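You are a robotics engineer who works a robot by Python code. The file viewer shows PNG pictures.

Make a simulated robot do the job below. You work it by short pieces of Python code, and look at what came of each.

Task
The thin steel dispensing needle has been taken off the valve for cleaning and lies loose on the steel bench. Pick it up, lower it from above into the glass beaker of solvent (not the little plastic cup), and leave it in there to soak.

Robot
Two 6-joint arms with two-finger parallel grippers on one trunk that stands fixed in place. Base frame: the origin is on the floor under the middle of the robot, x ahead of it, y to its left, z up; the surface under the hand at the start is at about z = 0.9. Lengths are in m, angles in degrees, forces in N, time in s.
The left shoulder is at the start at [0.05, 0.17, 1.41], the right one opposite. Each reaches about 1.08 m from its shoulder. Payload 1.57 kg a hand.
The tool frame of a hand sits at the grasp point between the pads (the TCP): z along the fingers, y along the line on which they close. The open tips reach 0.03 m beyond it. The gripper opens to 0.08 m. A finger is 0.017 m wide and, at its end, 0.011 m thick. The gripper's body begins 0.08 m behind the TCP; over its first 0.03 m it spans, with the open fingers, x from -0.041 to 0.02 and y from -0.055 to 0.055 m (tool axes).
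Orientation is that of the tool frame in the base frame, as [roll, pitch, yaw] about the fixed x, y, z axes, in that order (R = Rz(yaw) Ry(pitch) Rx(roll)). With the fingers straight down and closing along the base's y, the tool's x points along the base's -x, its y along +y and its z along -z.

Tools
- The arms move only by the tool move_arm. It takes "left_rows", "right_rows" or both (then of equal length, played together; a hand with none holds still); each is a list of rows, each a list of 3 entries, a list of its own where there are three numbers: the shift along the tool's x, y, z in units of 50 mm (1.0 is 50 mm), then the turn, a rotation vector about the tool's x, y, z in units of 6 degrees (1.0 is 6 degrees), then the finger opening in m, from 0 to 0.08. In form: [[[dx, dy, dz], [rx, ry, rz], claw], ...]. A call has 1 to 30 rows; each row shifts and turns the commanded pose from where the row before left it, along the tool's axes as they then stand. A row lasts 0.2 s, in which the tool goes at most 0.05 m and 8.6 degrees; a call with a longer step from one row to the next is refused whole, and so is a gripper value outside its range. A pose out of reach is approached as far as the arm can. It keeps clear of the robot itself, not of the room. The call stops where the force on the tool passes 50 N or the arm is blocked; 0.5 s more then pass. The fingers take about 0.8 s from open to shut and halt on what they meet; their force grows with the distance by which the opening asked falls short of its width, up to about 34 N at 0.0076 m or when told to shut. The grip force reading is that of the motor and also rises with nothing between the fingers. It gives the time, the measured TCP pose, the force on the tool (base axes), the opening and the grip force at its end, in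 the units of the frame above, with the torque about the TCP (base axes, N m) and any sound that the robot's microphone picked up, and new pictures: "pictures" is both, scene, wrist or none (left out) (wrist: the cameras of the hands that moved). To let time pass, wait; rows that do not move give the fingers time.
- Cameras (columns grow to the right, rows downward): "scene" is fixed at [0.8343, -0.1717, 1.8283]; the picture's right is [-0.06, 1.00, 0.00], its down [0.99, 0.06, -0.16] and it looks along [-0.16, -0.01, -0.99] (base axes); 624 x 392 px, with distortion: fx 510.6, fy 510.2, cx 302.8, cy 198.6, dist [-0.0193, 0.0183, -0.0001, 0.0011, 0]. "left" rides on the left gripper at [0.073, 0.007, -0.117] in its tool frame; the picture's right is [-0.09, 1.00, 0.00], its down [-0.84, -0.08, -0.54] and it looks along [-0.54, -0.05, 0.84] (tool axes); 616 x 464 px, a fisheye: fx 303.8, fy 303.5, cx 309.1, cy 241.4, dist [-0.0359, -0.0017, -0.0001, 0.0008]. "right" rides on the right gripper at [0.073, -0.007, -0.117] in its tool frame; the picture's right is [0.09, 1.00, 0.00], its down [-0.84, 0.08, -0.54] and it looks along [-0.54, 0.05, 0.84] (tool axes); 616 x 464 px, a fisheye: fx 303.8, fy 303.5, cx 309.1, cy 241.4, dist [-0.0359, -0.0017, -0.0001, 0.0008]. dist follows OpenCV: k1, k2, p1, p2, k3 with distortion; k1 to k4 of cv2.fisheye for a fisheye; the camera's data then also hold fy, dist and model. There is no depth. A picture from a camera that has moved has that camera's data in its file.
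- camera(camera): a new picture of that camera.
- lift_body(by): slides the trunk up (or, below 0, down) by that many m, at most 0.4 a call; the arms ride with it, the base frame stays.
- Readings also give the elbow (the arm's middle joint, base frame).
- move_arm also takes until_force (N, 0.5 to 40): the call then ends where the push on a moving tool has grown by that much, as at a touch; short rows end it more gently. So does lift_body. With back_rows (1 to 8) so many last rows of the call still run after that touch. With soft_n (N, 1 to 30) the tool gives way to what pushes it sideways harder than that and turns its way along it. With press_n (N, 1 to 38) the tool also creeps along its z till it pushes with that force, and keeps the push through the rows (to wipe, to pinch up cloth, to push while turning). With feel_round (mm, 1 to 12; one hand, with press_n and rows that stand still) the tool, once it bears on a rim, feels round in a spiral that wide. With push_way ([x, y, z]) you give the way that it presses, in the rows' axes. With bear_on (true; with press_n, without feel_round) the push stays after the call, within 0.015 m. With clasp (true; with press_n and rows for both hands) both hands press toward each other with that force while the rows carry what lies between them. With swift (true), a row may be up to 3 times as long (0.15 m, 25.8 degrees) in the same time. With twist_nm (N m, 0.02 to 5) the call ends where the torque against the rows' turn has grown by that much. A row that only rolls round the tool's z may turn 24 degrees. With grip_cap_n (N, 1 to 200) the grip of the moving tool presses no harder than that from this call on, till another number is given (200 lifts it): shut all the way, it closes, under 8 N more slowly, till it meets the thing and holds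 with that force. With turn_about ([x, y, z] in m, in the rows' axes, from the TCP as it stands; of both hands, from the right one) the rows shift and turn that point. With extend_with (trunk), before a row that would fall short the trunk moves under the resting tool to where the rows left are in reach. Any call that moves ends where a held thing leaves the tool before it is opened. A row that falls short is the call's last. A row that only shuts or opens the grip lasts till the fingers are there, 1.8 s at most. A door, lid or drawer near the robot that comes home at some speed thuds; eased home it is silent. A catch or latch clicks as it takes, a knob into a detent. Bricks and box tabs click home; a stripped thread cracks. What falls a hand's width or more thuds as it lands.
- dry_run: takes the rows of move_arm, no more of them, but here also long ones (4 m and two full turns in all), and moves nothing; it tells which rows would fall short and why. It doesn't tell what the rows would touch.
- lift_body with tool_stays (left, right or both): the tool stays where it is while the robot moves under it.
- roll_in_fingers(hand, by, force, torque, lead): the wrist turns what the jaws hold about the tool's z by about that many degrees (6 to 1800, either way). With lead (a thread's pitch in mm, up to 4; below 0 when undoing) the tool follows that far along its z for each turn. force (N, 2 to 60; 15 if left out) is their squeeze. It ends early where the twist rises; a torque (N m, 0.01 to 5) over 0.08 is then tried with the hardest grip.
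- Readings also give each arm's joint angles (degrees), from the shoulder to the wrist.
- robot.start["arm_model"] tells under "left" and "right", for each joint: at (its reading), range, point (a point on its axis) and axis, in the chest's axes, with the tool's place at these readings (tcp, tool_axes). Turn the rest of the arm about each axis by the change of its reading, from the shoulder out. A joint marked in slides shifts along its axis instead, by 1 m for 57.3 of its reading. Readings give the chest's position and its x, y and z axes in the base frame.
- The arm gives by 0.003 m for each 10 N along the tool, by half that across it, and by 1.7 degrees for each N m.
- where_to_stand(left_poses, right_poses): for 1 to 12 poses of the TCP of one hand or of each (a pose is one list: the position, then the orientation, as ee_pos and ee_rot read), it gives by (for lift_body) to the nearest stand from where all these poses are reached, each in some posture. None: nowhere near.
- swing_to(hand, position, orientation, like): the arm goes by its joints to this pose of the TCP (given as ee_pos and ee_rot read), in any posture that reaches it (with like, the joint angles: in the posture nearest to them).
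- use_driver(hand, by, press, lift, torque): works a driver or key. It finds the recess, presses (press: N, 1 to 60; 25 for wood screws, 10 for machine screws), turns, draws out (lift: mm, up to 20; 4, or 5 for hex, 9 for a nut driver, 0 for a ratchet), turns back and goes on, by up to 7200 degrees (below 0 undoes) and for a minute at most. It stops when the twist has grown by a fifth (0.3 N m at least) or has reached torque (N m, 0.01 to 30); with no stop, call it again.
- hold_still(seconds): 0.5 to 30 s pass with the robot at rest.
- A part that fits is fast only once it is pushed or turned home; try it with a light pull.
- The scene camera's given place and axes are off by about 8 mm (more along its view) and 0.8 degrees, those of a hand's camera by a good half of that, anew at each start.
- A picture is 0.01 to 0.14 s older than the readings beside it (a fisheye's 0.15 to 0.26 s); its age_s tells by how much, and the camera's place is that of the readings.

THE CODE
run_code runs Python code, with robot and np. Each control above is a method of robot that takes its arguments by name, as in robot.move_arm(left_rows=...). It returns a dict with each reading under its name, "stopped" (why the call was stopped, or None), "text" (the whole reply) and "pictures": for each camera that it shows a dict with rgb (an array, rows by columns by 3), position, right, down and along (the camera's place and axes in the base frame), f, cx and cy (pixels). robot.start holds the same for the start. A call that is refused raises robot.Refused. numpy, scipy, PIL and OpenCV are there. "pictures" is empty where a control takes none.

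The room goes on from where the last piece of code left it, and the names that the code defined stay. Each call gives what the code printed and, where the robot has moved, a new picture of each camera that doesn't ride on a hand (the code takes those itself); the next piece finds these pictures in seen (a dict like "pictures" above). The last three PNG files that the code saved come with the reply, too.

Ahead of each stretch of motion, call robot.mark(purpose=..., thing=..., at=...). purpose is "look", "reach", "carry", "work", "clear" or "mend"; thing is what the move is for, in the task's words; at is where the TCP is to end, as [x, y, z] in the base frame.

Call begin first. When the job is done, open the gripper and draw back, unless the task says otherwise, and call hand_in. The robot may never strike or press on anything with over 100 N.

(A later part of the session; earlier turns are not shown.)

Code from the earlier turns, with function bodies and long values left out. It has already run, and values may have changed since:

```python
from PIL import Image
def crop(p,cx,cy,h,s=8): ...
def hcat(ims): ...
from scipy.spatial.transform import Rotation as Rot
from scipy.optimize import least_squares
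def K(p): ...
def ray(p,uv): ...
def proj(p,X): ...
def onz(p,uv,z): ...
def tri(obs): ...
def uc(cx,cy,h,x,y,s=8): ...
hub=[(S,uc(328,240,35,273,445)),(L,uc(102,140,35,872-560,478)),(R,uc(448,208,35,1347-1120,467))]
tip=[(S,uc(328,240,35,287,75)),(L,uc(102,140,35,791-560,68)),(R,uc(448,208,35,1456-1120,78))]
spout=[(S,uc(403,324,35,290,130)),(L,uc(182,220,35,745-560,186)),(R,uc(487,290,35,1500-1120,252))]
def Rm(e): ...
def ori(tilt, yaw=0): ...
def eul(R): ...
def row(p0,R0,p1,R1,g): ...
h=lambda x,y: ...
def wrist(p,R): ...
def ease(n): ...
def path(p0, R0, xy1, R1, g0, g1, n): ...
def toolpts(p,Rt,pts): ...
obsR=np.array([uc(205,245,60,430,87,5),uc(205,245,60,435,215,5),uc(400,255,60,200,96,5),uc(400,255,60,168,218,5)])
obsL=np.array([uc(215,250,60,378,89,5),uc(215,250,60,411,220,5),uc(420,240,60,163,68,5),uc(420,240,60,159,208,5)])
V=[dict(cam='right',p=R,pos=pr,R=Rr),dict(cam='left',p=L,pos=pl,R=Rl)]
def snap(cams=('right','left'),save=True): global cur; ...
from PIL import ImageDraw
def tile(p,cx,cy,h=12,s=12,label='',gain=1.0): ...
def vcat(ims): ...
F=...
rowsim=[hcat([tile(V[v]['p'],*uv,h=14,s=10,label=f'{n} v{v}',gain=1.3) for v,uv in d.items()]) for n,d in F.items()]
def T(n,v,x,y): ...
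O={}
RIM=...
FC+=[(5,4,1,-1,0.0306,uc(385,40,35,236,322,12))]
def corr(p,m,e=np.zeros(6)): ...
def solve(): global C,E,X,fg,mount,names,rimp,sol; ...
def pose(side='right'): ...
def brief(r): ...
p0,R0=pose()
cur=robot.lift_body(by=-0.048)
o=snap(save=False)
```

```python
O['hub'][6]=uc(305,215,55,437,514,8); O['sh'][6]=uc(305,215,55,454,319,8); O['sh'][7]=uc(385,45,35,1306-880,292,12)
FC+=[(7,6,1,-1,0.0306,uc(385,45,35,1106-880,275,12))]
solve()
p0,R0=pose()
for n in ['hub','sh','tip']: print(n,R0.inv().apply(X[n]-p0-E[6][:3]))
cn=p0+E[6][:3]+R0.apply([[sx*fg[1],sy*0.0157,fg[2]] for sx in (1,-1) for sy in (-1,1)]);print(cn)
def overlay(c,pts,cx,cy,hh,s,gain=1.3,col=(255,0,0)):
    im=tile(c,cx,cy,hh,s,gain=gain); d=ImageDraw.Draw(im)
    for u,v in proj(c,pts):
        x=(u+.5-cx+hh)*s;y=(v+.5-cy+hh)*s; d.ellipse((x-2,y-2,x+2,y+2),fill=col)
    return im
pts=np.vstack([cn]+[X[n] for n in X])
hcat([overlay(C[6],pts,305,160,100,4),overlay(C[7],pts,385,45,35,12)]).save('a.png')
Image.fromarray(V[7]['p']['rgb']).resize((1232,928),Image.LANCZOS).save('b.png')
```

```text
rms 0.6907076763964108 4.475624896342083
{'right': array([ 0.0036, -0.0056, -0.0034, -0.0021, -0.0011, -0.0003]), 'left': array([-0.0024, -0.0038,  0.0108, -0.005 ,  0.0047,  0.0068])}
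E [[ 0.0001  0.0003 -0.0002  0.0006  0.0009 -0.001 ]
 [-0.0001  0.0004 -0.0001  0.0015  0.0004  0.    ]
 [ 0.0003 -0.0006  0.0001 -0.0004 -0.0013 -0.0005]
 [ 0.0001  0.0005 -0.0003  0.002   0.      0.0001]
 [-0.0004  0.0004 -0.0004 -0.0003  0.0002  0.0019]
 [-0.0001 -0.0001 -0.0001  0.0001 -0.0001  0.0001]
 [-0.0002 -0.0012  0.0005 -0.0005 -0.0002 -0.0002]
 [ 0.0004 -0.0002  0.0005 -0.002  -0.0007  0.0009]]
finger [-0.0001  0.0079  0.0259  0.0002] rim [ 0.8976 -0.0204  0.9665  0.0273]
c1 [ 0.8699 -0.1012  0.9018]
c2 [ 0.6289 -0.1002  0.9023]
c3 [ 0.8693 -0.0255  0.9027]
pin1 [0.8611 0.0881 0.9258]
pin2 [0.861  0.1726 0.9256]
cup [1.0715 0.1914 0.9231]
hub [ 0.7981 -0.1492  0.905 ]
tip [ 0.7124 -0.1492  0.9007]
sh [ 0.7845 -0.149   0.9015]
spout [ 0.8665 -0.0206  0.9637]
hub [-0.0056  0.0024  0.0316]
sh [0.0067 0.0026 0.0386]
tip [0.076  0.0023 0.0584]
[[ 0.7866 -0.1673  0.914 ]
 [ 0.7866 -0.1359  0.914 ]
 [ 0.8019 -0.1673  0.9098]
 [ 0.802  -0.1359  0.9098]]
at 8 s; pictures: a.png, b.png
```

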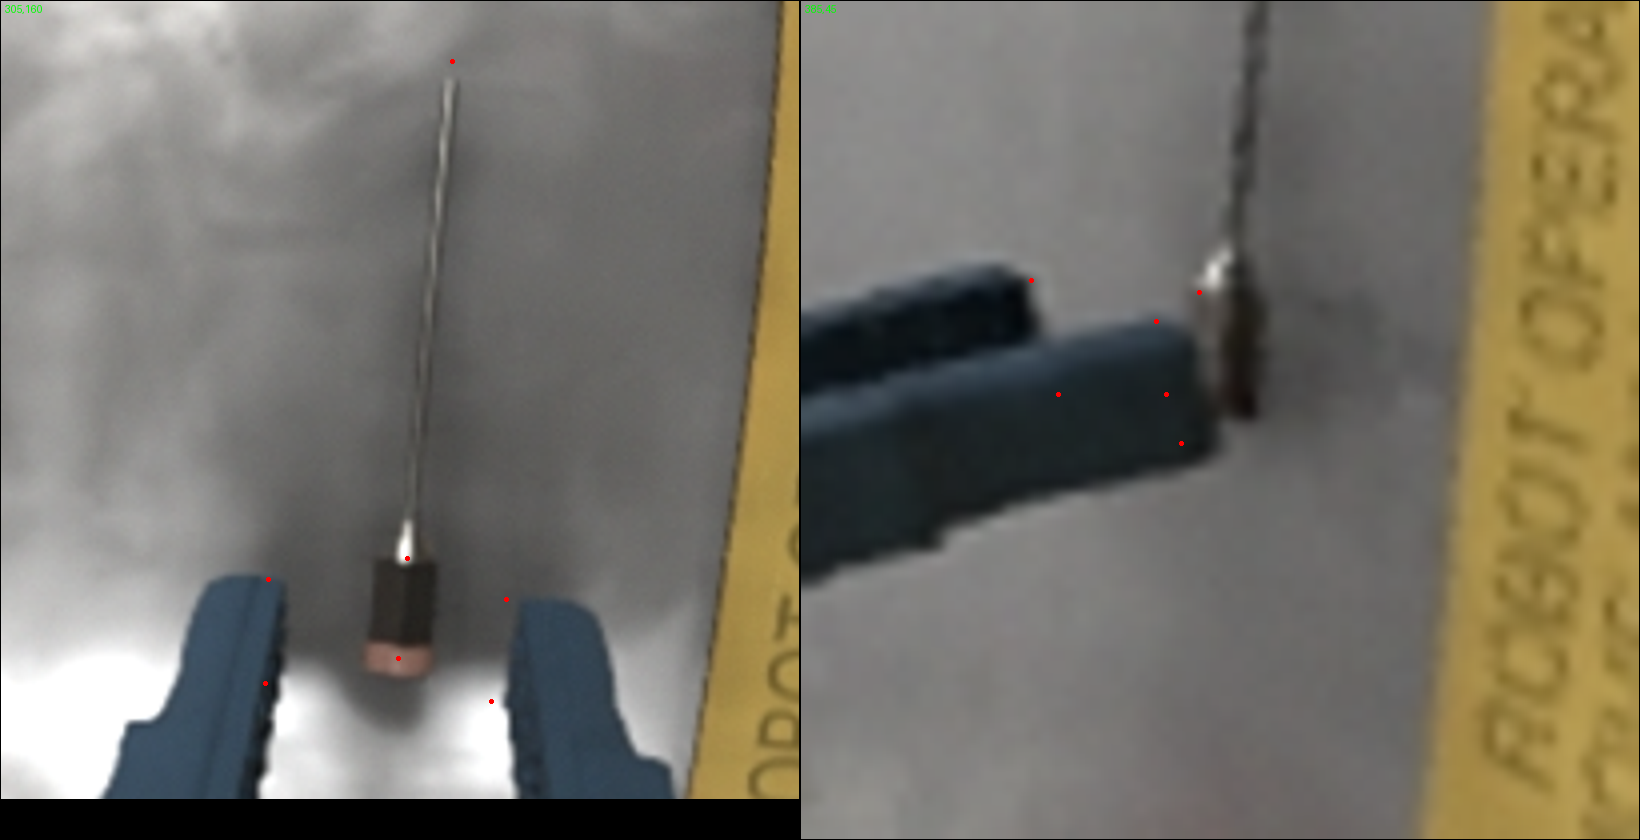

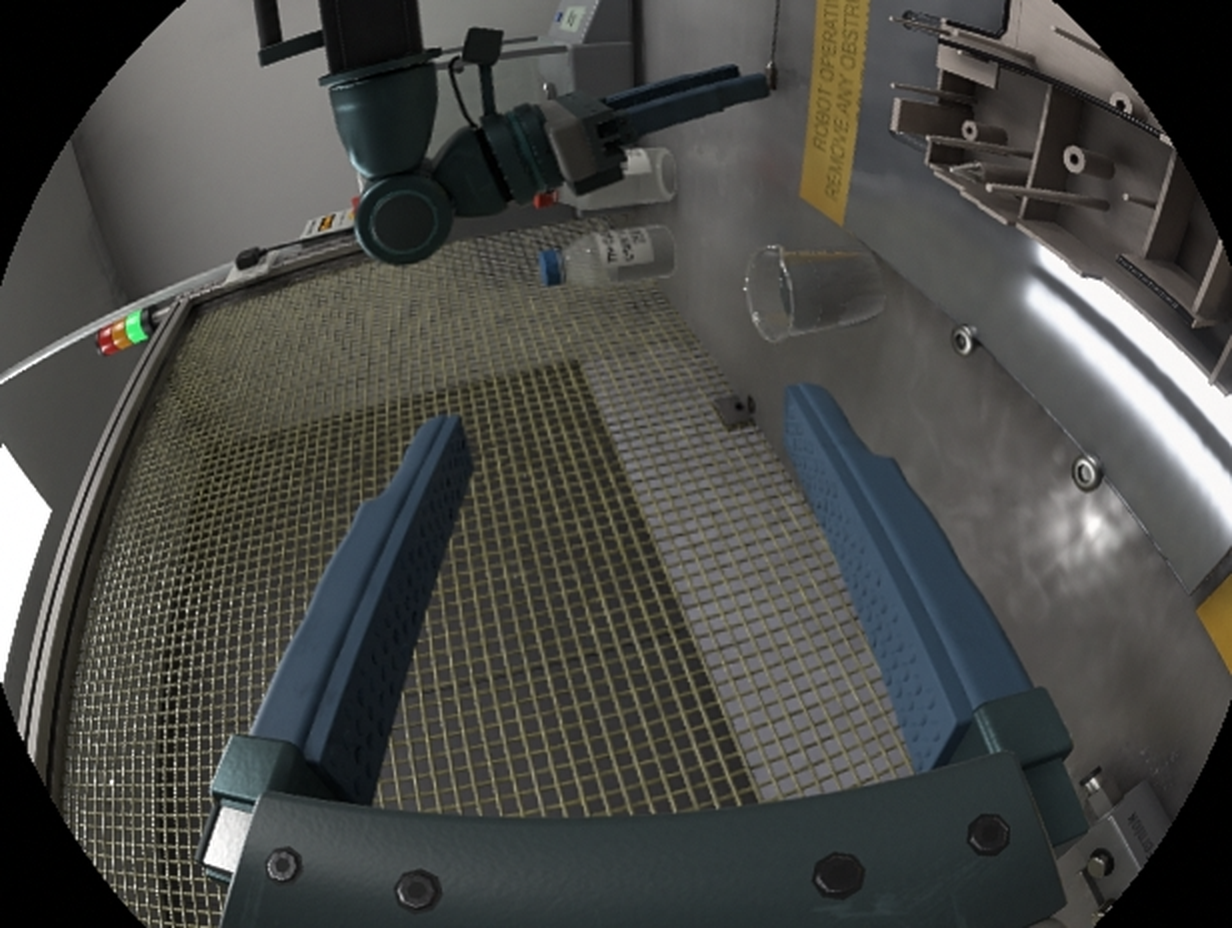

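```python
def Mof(p): return np.stack([p['right'],p['down'],p['along']],1)
for i,v in enumerate(V):
    print(i,v['cam'],v['R'].inv().apply(v['p']['position']-v['pos']),v['R'].inv().apply(v['p']['along']),v['R'].inv().apply(v['p']['right']))
r=robot.camera(camera='right');print(r.keys(),r['pictures']['right']['position'],V[6]['p']['position'])
```

```text
0 right [ 0.0724 -0.0075 -0.1181] [-0.5385  0.0497  0.8411] [ 0.0911  0.9959 -0.0006]
1 left [ 0.0723  0.0068 -0.118 ] [-0.5397 -0.0498  0.8404] [-0.0919  0.9958  0.    ]
2 right [ 0.0726 -0.0063 -0.1166] [-0.5384  0.0523  0.8411] [ 0.0949  0.9955 -0.0013]
3 left [ 0.0732  0.0071 -0.1163] [-0.5407 -0.0498  0.8398] [-0.0927  0.9957 -0.0007]
4 right [ 0.0711 -0.0075 -0.1173] [-0.5371  0.0507  0.8419] [ 0.0915  0.9958 -0.0016]
5 left [ 0.0725  0.0062 -0.117 ] [-0.5417 -0.0496  0.8391] [-0.0938  0.9956 -0.0016]
6 right [ 0.072  -0.0055 -0.1174] [-0.5387  0.0515  0.841 ] [ 0.0943  0.9955 -0.0005]
7 left [ 0.0726  0.0065 -0.1172] [-0.5391 -0.0518  0.8407] [-0.0935  0.9957  0.0013]
dict_keys(['stopped', 'text', 'taken', 'pictures']) [ 0.7628 -0.1558  1.0686] [ 0.7628 -0.1558  1.0686]
at 8 s; pictures: none, as the robot has not moved
```

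```python
MT={}
for c in ['right','left']:
    vs=[v for v in V if v['cam']==c]
    MT[c]=(np.mean([v['R'].inv().apply(v['p']['position']-v['pos']) for v in vs],0),Rot.concatenate([v['R'].inv()*Rot.from_matrix(Mof(v['p'])) for v in vs]).mean())
def fixpose(v):
    t,Rc=MT[v['cam']]; v['R']=Rot.from_matrix(Mof(v['p']))*Rc.inv(); v['pos']=v['p']['position']-v['R'].apply(t)
for v in V: fixpose(v)
O['tip'][6]=uc(305,160,100,451,78,4)
O['pin1'][7]=h(962,340);O['pin2'][7]=h(1085,472);O['c1'][7]=h(799,198);O['spout'][7]=h(778,248)
solve()
p0,R0=V[6]['pos']+E[6][:3],V[6]['R']
cn=p0+R0.apply([[sx*fg[1],sy*0.0157,fg[2]] for sx in (1,-1) for sy in (-1,1)]);print(p0,cn)
```

```text
rms 0.915363956993902 8.69499027684154
{'right': array([ 0.003 , -0.0055, -0.0035, -0.0017, -0.0029, -0.0005]), 'left': array([-0.0023, -0.0032,  0.0107, -0.0035,  0.0055,  0.0074])}
E [[-0.      0.0002 -0.0002  0.0004  0.001  -0.0007]
 [ 0.      0.0002 -0.0003  0.0011  0.0003  0.0004]
 [ 0.0004 -0.0004  0.0001 -0.0003 -0.0016 -0.0005]
 [ 0.0002  0.0004 -0.0002  0.0013 -0.0002  0.0008]
 [-0.0002  0.0004 -0.0011 -0.0006 -0.0001  0.0019]
 [-0.0002 -0.0001 -0.0004 -0.0004  0.0006  0.0013]
 [-0.0009 -0.0016  0.0047 -0.0005  0.0006  0.    ]
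 [ 0.0005  0.0002  0.007  -0.0003 -0.0029 -0.0009]]
finger [-0.0001  0.008   0.0263  0.0002] rim [ 0.8985 -0.021   0.9651  0.0273]
c1 [ 0.8709 -0.102   0.8999]
c2 [ 0.6288 -0.1011  0.9009]
c3 [ 0.8701 -0.0263  0.9011]
pin1 [0.8618 0.0878 0.9239]
pin2 [0.8618 0.1725 0.9237]
cup [1.0733 0.1916 0.921 ]
hub [ 0.7987 -0.1503  0.9034]
tip [ 0.7126 -0.1502  0.8989]
sh [ 0.7845 -0.1502  0.9021]
spout [ 0.8674 -0.021   0.9621]
[ 0.8005 -0.1507  0.9411] [[ 0.7858 -0.1664  0.9179]
 [ 0.7859 -0.135   0.9179]
 [ 0.8013 -0.1664  0.9136]
 [ 0.8013 -0.135   0.9136]]
at 8 s; pictures: none, as the robot has not moved
```

```python
cur=robot.hold_still(seconds=0.5); brief(cur)
del V[6:]
for n in O:
    for v in (6,7): O[n].pop(v,None)
FC=[f for f in FC if f[0]<6]
o=snap(save=False)
for v in V: fixpose(v)
hcat([tile(o['right'],305,215,55,8,gain=1.2),tile(o['left'],385,45,35,12,gain=1.5)]).save('a.png')
hcat([tile(o['right'],317,78,14,10),tile(o['left'],478,170,14,10),tile(o['left'],539,237,14,10),tile(o['left'],396,99,14,10),tile(o['left'],385,124,14,10,gain=1.5)]).save('b.png')
```

```text
{'t': 8.4, 'stopped': None, 'right_ee_pos': [0.8009, -0.1502, 0.9372], 'right_ee_rot': [-179.9, -15.2, -180.0], 'right_wrist_force': [0.1, 0.5, 0.3], 'right_grip_width': 0.0306, 'right_gripper_force': 0.0, 'left_ee_pos': [0.8232, 0.1582, 1.0937], 'left_wrist_force': [-0.5, -0.5, -0.4]}
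view 6 right
view 7 left
at 8 s; pictures: scene, a.png, b.png
```

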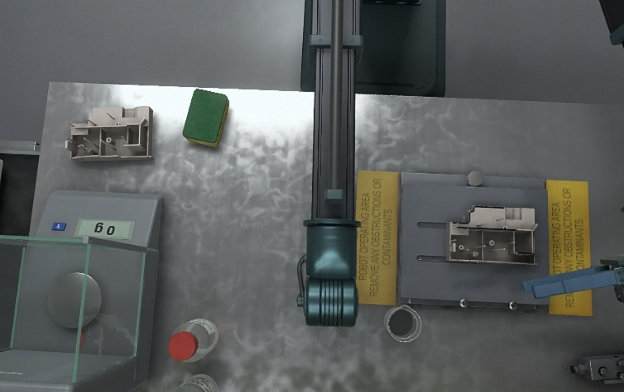

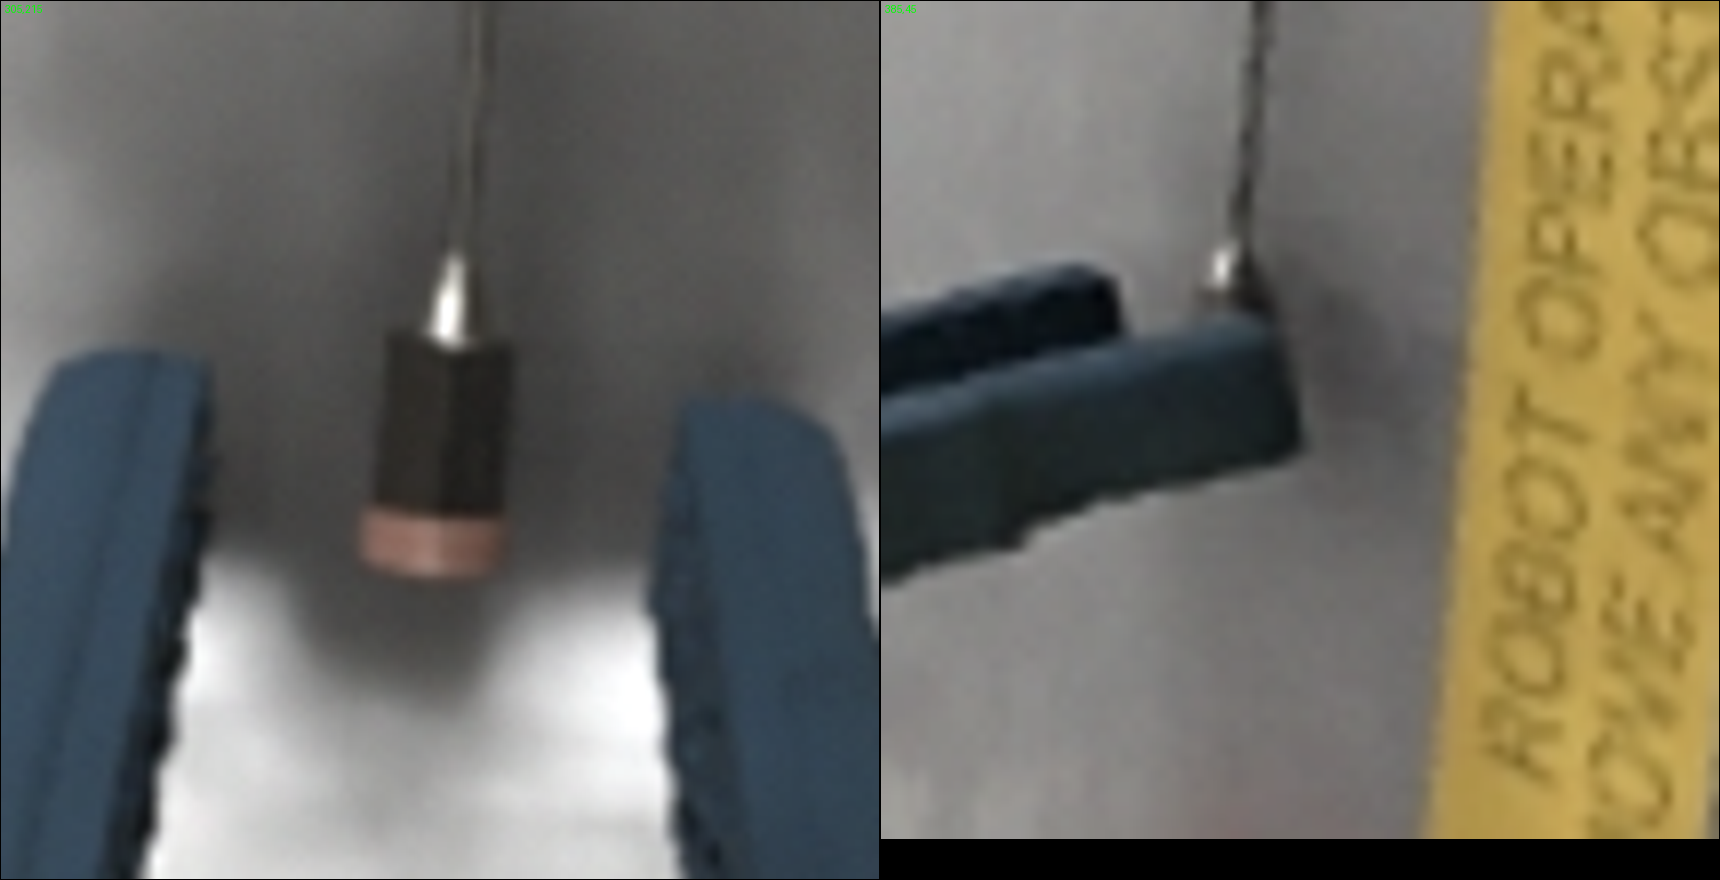

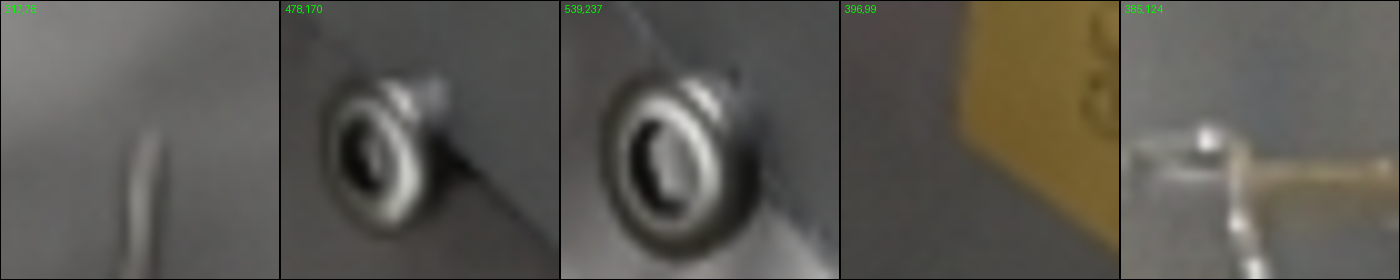

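```python
O['hub'][6]=uc(305,215,55,433,540,8); O['sh'][6]=uc(305,215,55,453,336,8); O['sh'][7]=uc(385,45,35,1233-880,290,12)
FC+=[(7,6,1,-1,0.0306,uc(385,45,35,1113-880,275,12))]
O['tip'][6]=uc(317,78,14,152,128,10)
O['pin1'][7]=uc(478,170,14,371-280,157,10);O['pin2'][7]=uc(539,237,14,665-560,166,10);O['c1'][7]=uc(396,99,14,957-840,136,10);O['spout'][7]=uc(385,124,14,1230-1120,142,10)
solve()
p0,R0=V[6]['pos']+E[6][:3],V[6]['R']
cn=p0+R0.apply([[sx*fg[1],sy*0.0157,fg[2]] for sx in (1,-1) for sy in (-1,1)]);print(p0,cn)
```

```text
rms 0.5028162084610588 3.390930630187633
{'right': array([ 0.0028, -0.0059, -0.0043, -0.0027, -0.0017, -0.0002]), 'left': array([-0.0015, -0.0036,  0.0102, -0.0044,  0.001 ,  0.0045])}
E [[ 0.0002  0.0004 -0.0001  0.0007  0.0004 -0.001 ]
 [ 0.      0.0001 -0.0001  0.001  -0.0003 -0.0005]
 [ 0.0003 -0.0008  0.0004 -0.0005 -0.0013 -0.0004]
 [ 0.0001  0.0004 -0.0001  0.0011 -0.0001  0.0001]
 [-0.0003  0.0002  0.0001 -0.0005 -0.0001  0.002 ]
 [ 0.0001 -0.0006  0.0003 -0.0018 -0.0002 -0.0002]
 [-0.0001  0.     -0.0003  0.0001 -0.0002  0.0001]
 [-0.0002  0.0001 -0.0002  0.      0.0003  0.0002]]
finger [-0.0001  0.008   0.0268  0.0004] rim [ 0.8974 -0.0217  0.9679  0.0273]
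c1 [ 0.8697 -0.1027  0.9035]
c2 [ 0.6289 -0.1016  0.9038]
c3 [ 0.8691 -0.0269  0.9042]
pin1 [0.8609 0.0867 0.9271]
pin2 [0.8609 0.1714 0.9267]
cup [1.071  0.1897 0.9245]
hub [ 0.7981 -0.1506  0.9072]
tip [ 0.7122 -0.1504  0.9029]
sh [ 0.7838 -0.1504  0.9062]
spout [ 0.8664 -0.0218  0.9649]
[ 0.8    -0.1509  0.9375] [[ 0.7852 -0.1666  0.9138]
 [ 0.7852 -0.1352  0.9137]
 [ 0.8007 -0.1666  0.9096]
 [ 0.8007 -0.1352  0.9095]]
at 8 s; pictures: none, as the robot has not moved
```

```python
robot.mark(purpose='reach',thing='dispensing needle',at=[0.8005,-0.1504,0.9305])
cur=robot.lift_body(by=-0.0068,until_force=3); brief(cur)
if cur['stopped'] is None and abs(cur['right_wrist_force'][2])<3 and cur['right_ee_pos'][2]<0.9322:
    Z=[[0,0,0],[0,0,0]]
    cur=robot.move_arm(right_rows=[Z+[0.0]]*3,grip_cap_n=15); brief(cur)
o=snap(save=False)
hcat([tile(o['right'],305,165,110,4,gain=1.2),tile(o['left'],385,45,35,12,gain=1.5)]).save('a.png')
```

```text
{'t': 9.8, 'stopped': 'the force on the tool changed by as much as was asked; the commanded pose is now the measured one', 'right_ee_pos': [0.8, -0.1498, 0.9303], 'right_ee_rot': [180.0, -15.2, 180.0], 'right_wrist_force': [0.5, -0.8, 5.7], 'right_grip_width': 0.0305, 'right_gripper_force': 0.1, 'left_ee_pos': [0.8235, 0.159, 1.0859], 'left_wrist_force': [-1.1, 0.8, -2.1]}
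view 8 right
view 9 left
at 10 s; pictures: scene, a.png
```

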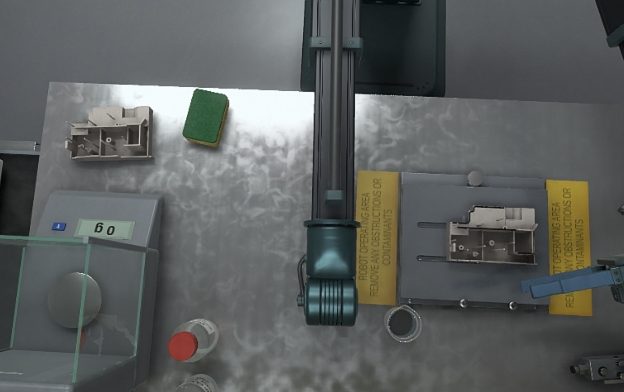

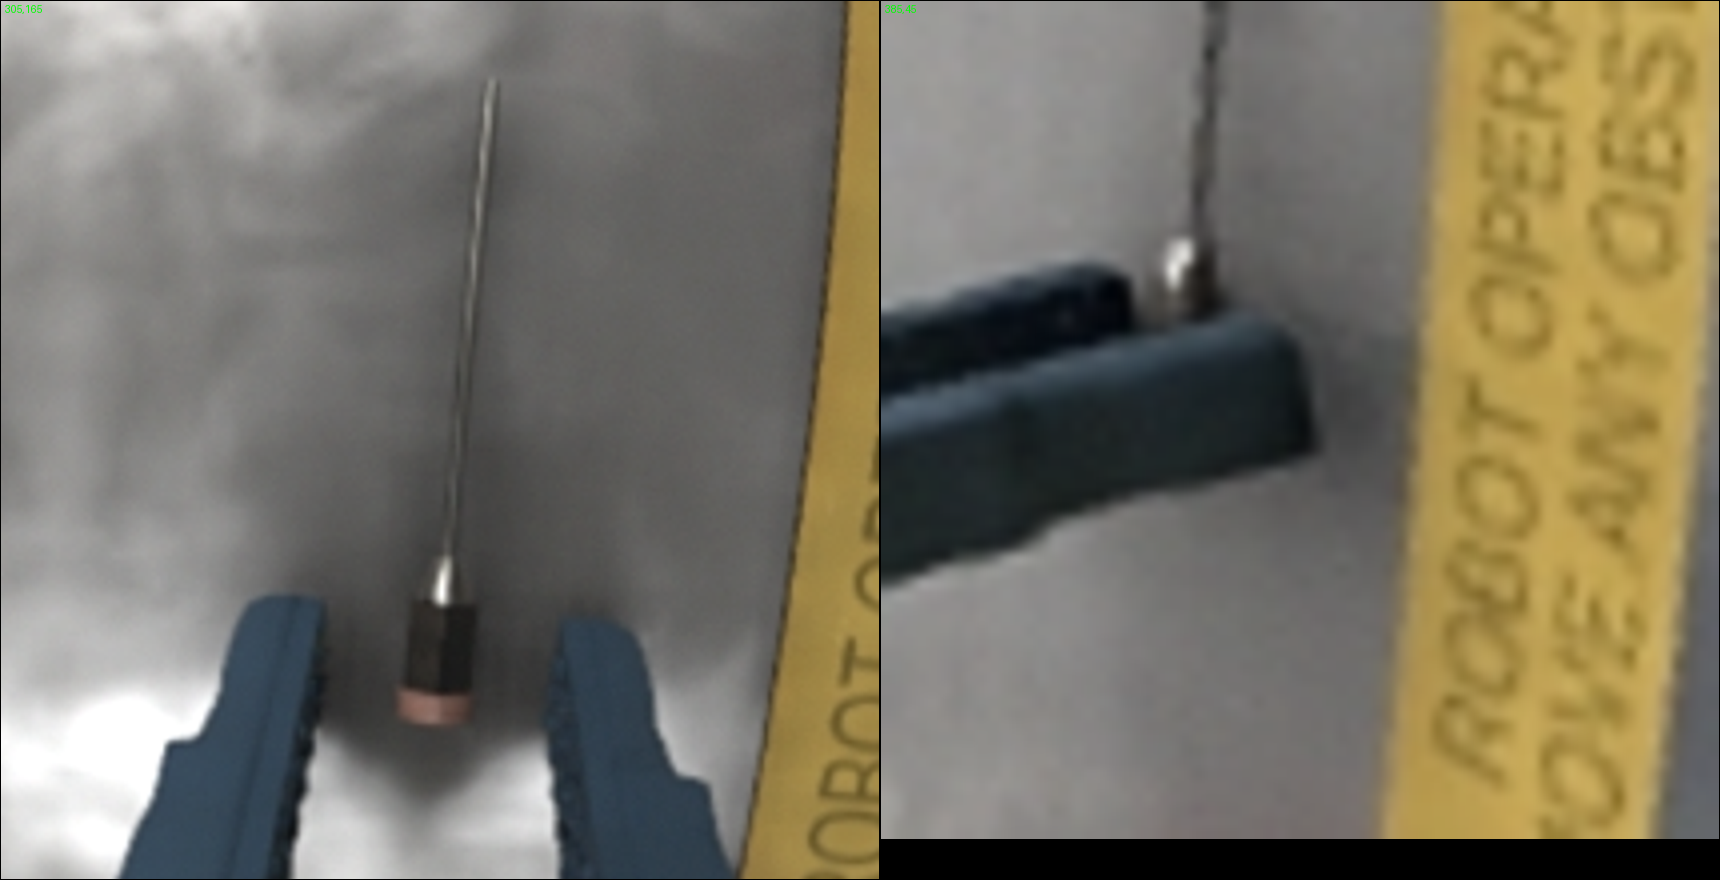

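```python
try:
    cur=robot.lift_body(by=0.001); brief(cur)
except robot.Refused as e: print('refused',e)
Z=[[0,0,0],[0,0,0]]
if cur['right_wrist_force'][2]<4.5:
    cur=robot.move_arm(right_rows=[Z+[0.0]]*3,grip_cap_n=15); brief(cur)
del V[8:]
o=snap(save=False)
hcat([tile(o['right'],305,165,110,4,gain=1.2),tile(o['left'],385,45,35,12,gain=1.5)]).save('a.png')
```

```text
{'t': 10.3, 'stopped': None, 'right_ee_pos': [0.8008, -0.1499, 0.9314], 'right_ee_rot': [180.0, -15.2, 180.0], 'right_wrist_force': [0.4, 0.5, -0.4], 'right_grip_width': 0.0306, 'right_gripper_force': 0.0, 'left_ee_pos': [0.8233, 0.1585, 1.0876], 'left_wrist_force': [0.5, -0.3, 0.7]}
{'t': 12.7, 'stopped': None, 'right_ee_pos': [0.8007, -0.1503, 0.9316], 'right_ee_rot': [-179.9, -15.3, 180.0], 'right_wrist_force': [-0.2, 0.0, 0.0], 'right_grip_width': 0.0097, 'right_gripper_force': 16.5, 'left_ee_pos': [0.823, 0.1586, 1.0877], 'left_wrist_force': [0.1, 1.4, -0.5]}
view 8 right
view 9 left
at 13 s; pictures: scene, a.png
```

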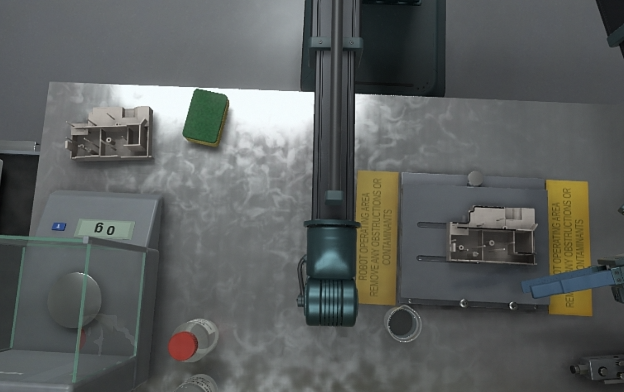

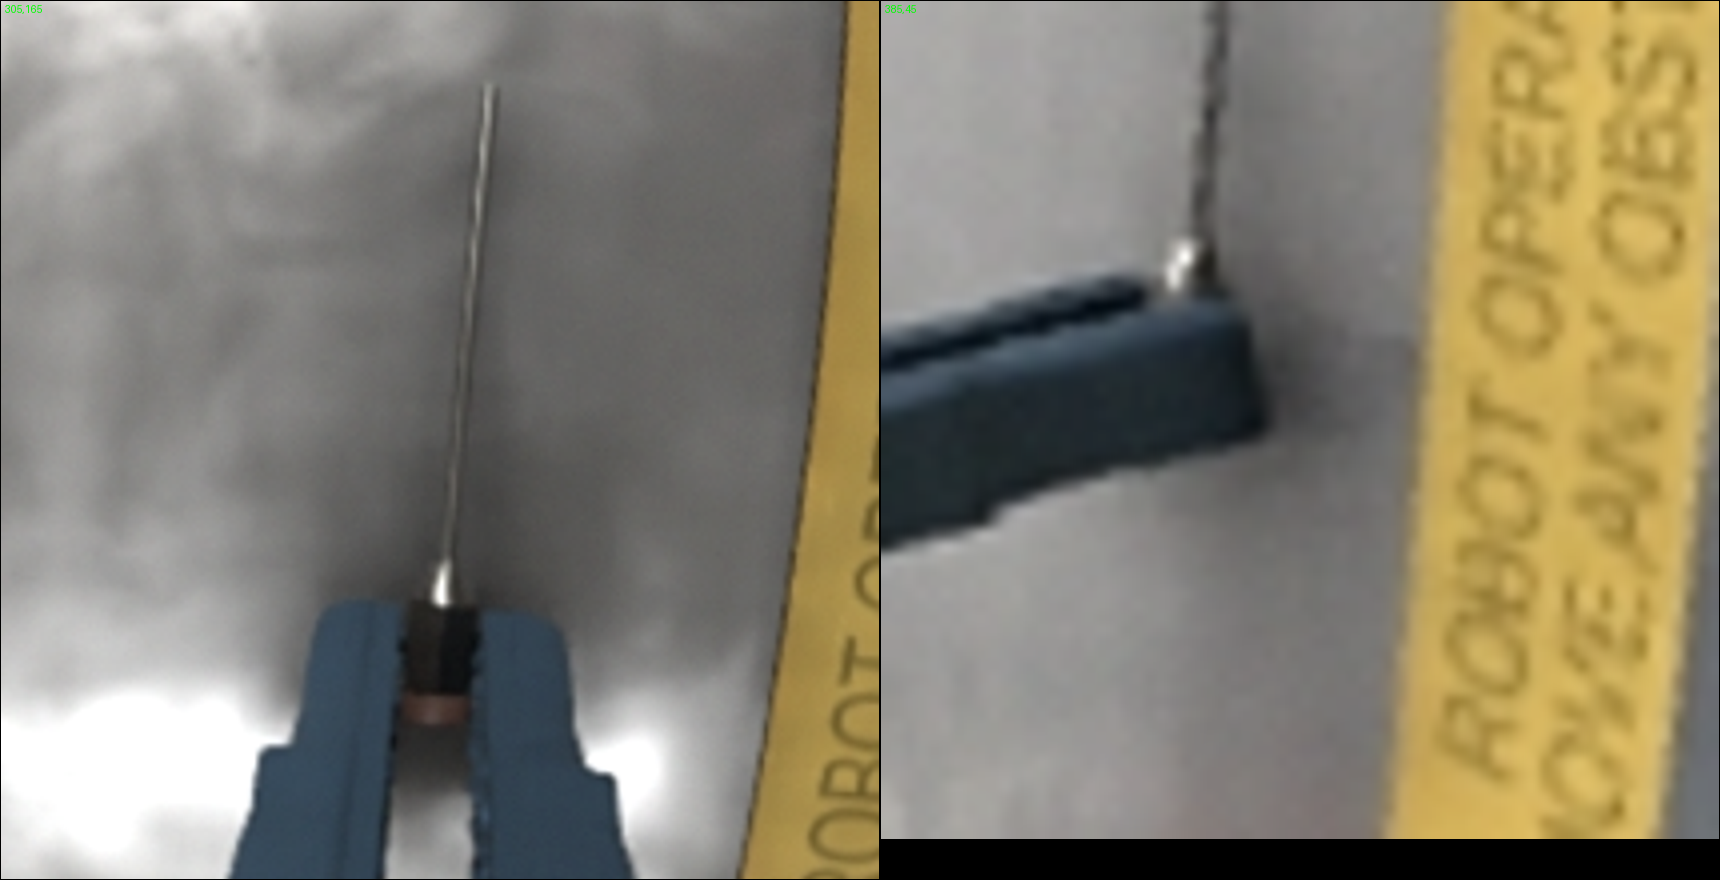

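```python
for v in V: fixpose(v)
p0,R0=pose()
pg=(p0+V[8]['pos'])/2
tipT=R0.inv().apply(X['tip']-pg); hubT=R0.inv().apply(X['hub']-pg); print(tipT,hubT)
c8=corr(V[8]['p'],mount['right'])
print(proj(c8,V[8]['pos']+V[8]['R'].apply(tipT)),uc(305,165,110,490,85,4))
R1=ori(50,10); d=R1.apply(tipT-hubT); print('needle lean',np.degrees(np.arccos(-d[2]/np.linalg.norm(d))))
bc=rimp[:2].copy(); u=np.array([np.cos(np.radians(10)),np.sin(np.radians(10))])
tipgoal=np.array([*(bc-0.016*u),0.907]); tcpgoal=tipgoal-R1.apply(tipT); print('tcp goal',tcpgoal,'hub',tcpgoal+R1.apply(hubT),'wrist',wrist(tcpgoal,R1),wrist(p0,R0))
LIFT=0.095
rows,pe=path(p0+[0,0,LIFT],R0,tcpgoal[:2],R1,0,0,14)
pp,Rp=p0+[0,0,LIFT],R0
for r_ in rows:
    pp=pp+Rp.apply(np.array(r_[0])*0.05); Rp=Rp*Rot.from_rotvec(np.radians(np.array(r_[1])*6)); t=pp+Rp.apply(tipT)
    print(t,round(np.linalg.norm(t[:2]-bc),3))
print(robot.dry_run(right_rows=rows)['text'])
```

```text
[0.0778 0.0003 0.0511] [-0.0039  0.      0.0243]
[[318.022  73.114]] (317.125, 75.875)
needle lean 21.841970336584666
tcp goal [ 0.8925 -0.0229  0.9994] hub [ 0.9132 -0.0192  0.9868] wrist [ 0.7265 -0.0521  1.1408] [ 0.8588 -0.1499  1.1438]
[ 0.7172 -0.1466  0.9923] 0.219
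[ 0.725  -0.1413  0.9847] 0.21
[ 0.7356 -0.1343  0.9763] 0.197
[ 0.7488 -0.1258  0.9683] 0.181
[ 0.7641 -0.116   0.9619] 0.163
[ 0.7809 -0.105   0.9579] 0.143
[ 0.7985 -0.0932  0.957 ] 0.122
[ 0.816  -0.081   0.9593] 0.101
[ 0.8325 -0.0688  0.9646] 0.08
[ 0.8473 -0.0571  0.9723] 0.061
[ 0.8599 -0.0463  0.9814] 0.045
[ 0.8698 -0.0369  0.9907] 0.032
[ 0.8771 -0.0295  0.999 ] 0.022
[ 0.8817 -0.0245  1.005 ] 0.016
every row is in reach
at 13 s; pictures: scene
```

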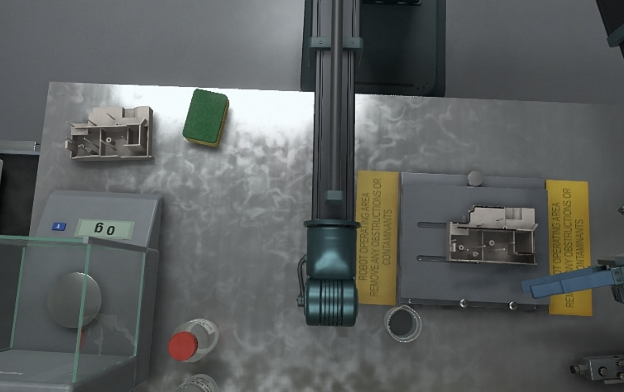

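```python
robot.mark(purpose='carry',thing='dispensing needle',at=[float(x) for x in tcpgoal])
cur=robot.lift_body(by=0.09); brief(cur)
if cur['stopped'] is None and cur['right_grip_width']>0.007:
    cur=robot.move_arm(right_rows=rows+[Z+[0.0]]); brief(cur)
o=snap()
for v in V: fixpose(v)
```

```text
{'t': 14.8, 'stopped': 'the held thing left the tool; the commanded pose is now the measured one', 'right_ee_pos': [0.8005, -0.1494, 1.0214], 'right_ee_rot': [-179.9, -15.3, 180.0], 'right_wrist_force': [-0.9, 0.9, -0.2], 'right_grip_width': 0.0, 'right_gripper_force': 16.0, 'left_ee_pos': [0.8236, 0.1591, 1.1786], 'left_wrist_force': [-0.2, 0.3, -0.2]}
view 10 right
view 11 left
at 15 s; pictures: scene, right.png, left.png
```

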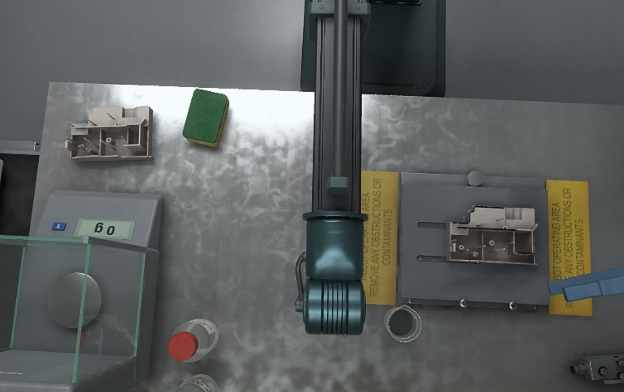

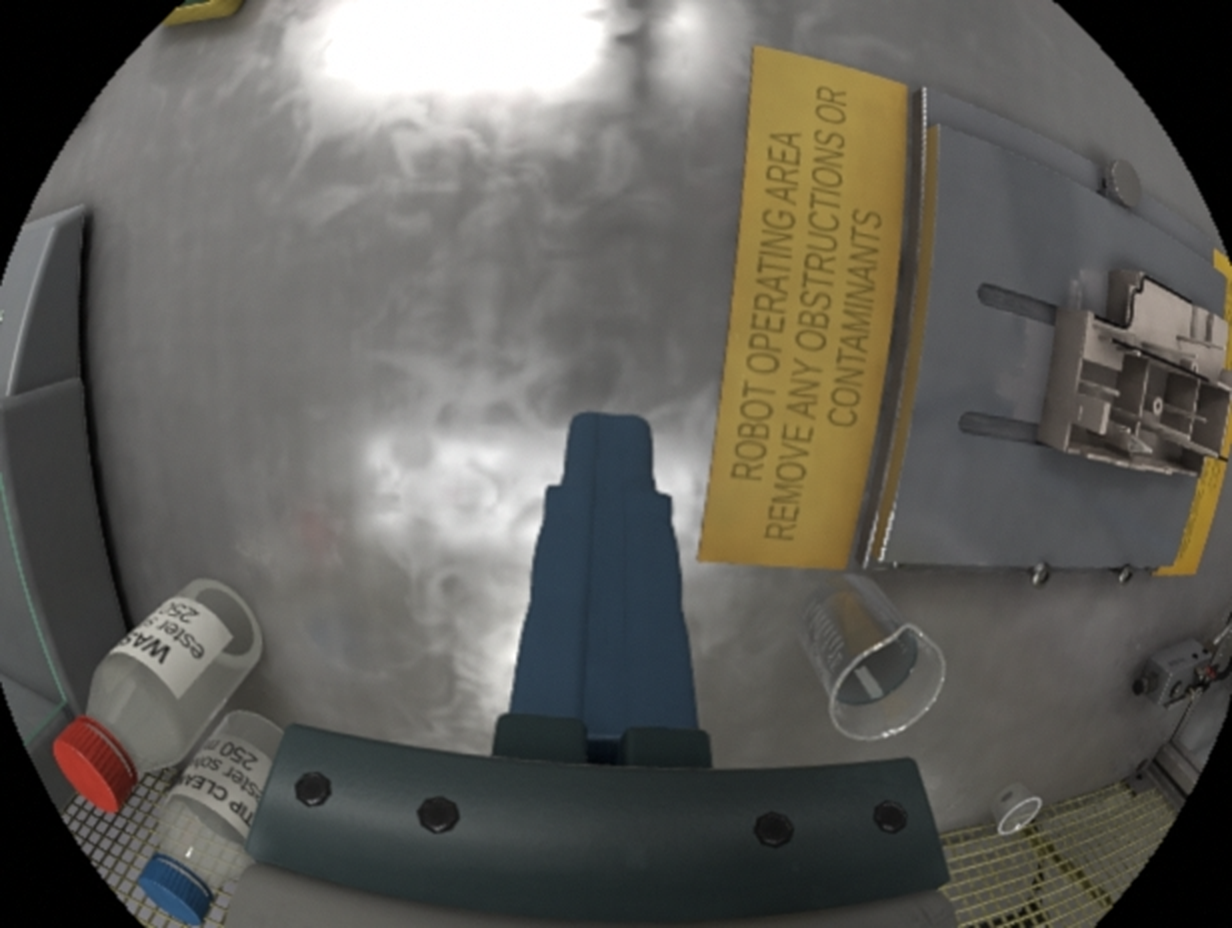

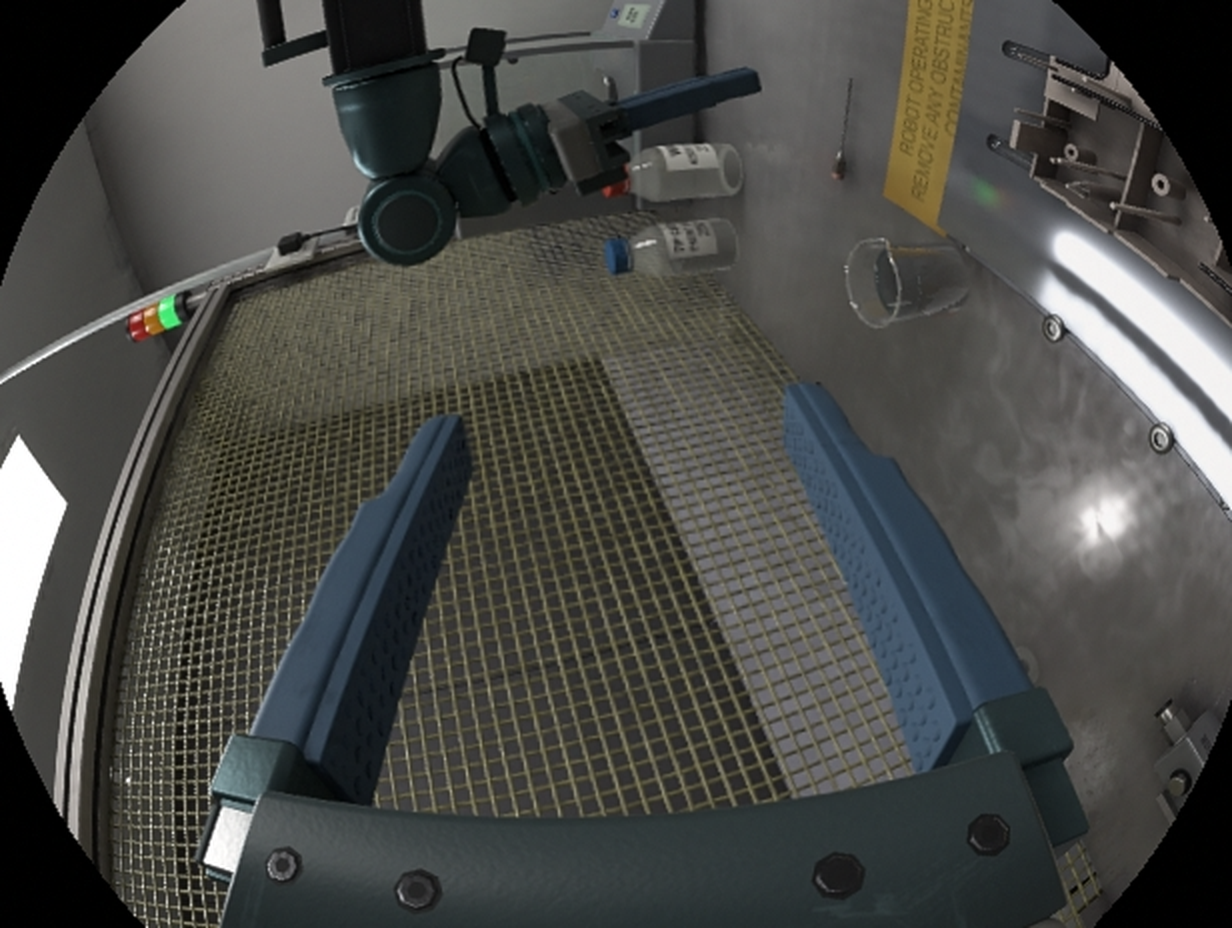

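```python
print(cur['text'])
cur=robot.hold_still(seconds=0.5); print(cur['text'])
o=snap(save=False)
for v in V: fixpose(v)
hcat([tile(V[11]['p'],422,65,35,12,gain=1.5),tile(o['left'],422,65,35,12,gain=1.5)]).save('a.png')
hcat([tile(V[8]['p'],305,222,25,16,gain=2.0),tile(V[6]['p'],305,217,25,16,gain=2.0)]).save('b.png')
hcat([tile(V[9]['p'],376,40,15,24,gain=2.0),tile(o['left'],374,40,15,24,gain=2.0)]).save('c.png')
```

```text
t: 14.8
left_ee_pos: [0.8236, 0.1591, 1.1786]
left_ee_rot: [-104.7, 0.0, -165.0]
left_wrist_force: [-0.2, 0.3, -0.2]
left_wrist_torque: [-0.01, 0.0, -0.03]
left_grip_width: 0.0801
left_gripper_force: 0.1
left_joint angles: [15.2, 0.0, 8.4, 11.2, 75.2, -90.0, -0.1]
left_elbow: [0.6703, 0.3393, 1.2375]
right_ee_pos: [0.8005, -0.1494, 1.0214]
right_ee_rot: [-179.9, -15.3, 180.0]
right_wrist_force: [-0.9, 0.9, -0.2]
right_wrist_torque: [0.0, 0.01, -0.01]
right_grip_width: 0.0
right_gripper_force: 16.0
right_joint angles: [-1.4, 0.0, 11.0, 12.4, 0.3, -105.3, 1.4]
right_elbow: [0.7567, -0.1513, 1.2351]
trunk travel left (down, up): [-0.741, 0.229]
chest position: [0.002, 0.0006, 1.2363]
chest axes: [[1.0, 0.0, -0.0018], [0.0, 1.0, -0.0003], [0.0018, 0.0003, 1.0]]
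stopped: the held thing left the tool; the commanded pose is now the measured one
t: 15.6
left_ee_pos: [0.8236, 0.1591, 1.1787]
left_ee_rot: [-104.7, 0.0, -165.0]
left_wrist_force: [0.1, 1.1, 0.0]
left_mean force: [0.4, -0.58, -0.23]
left_wrist_torque: [0.02, 0.02, -0.01]
left_grip_width: 0.0801
left_gripper_force: 0.1
left_joint angles: [15.2, 0.0, 8.4, 11.2, 75.2, -90.0, -0.1]
left_elbow: [0.6703, 0.3393, 1.2375]
right_ee_pos: [0.8004, -0.1494, 1.0215]
right_ee_rot: [-179.9, -15.3, 180.0]
right_wrist_force: [0.7, -0.6, -1.1]
right_mean force: [-0.23, 0.39, -0.3]
right_wrist_torque: [0.02, -0.02, 0.0]
right_grip_width: 0.0
right_gripper_force: 15.5
right_joint angles: [-1.4, 0.0, 11.0, 12.4, 0.3, -105.3, 1.4]
right_elbow: [0.7567, -0.1513, 1.2351]
trunk travel left (down, up): [-0.741, 0.229]
chest position: [0.002, 0.0006, 1.2364]
chest axes: [[1.0, 0.0, -0.0018], [0.0, 1.0, -0.0003], [0.0018, 0.0003, 1.0]]
view 12 right
view 13 left
at 16 s; pictures: scene, a.png, b.png, c.png
```

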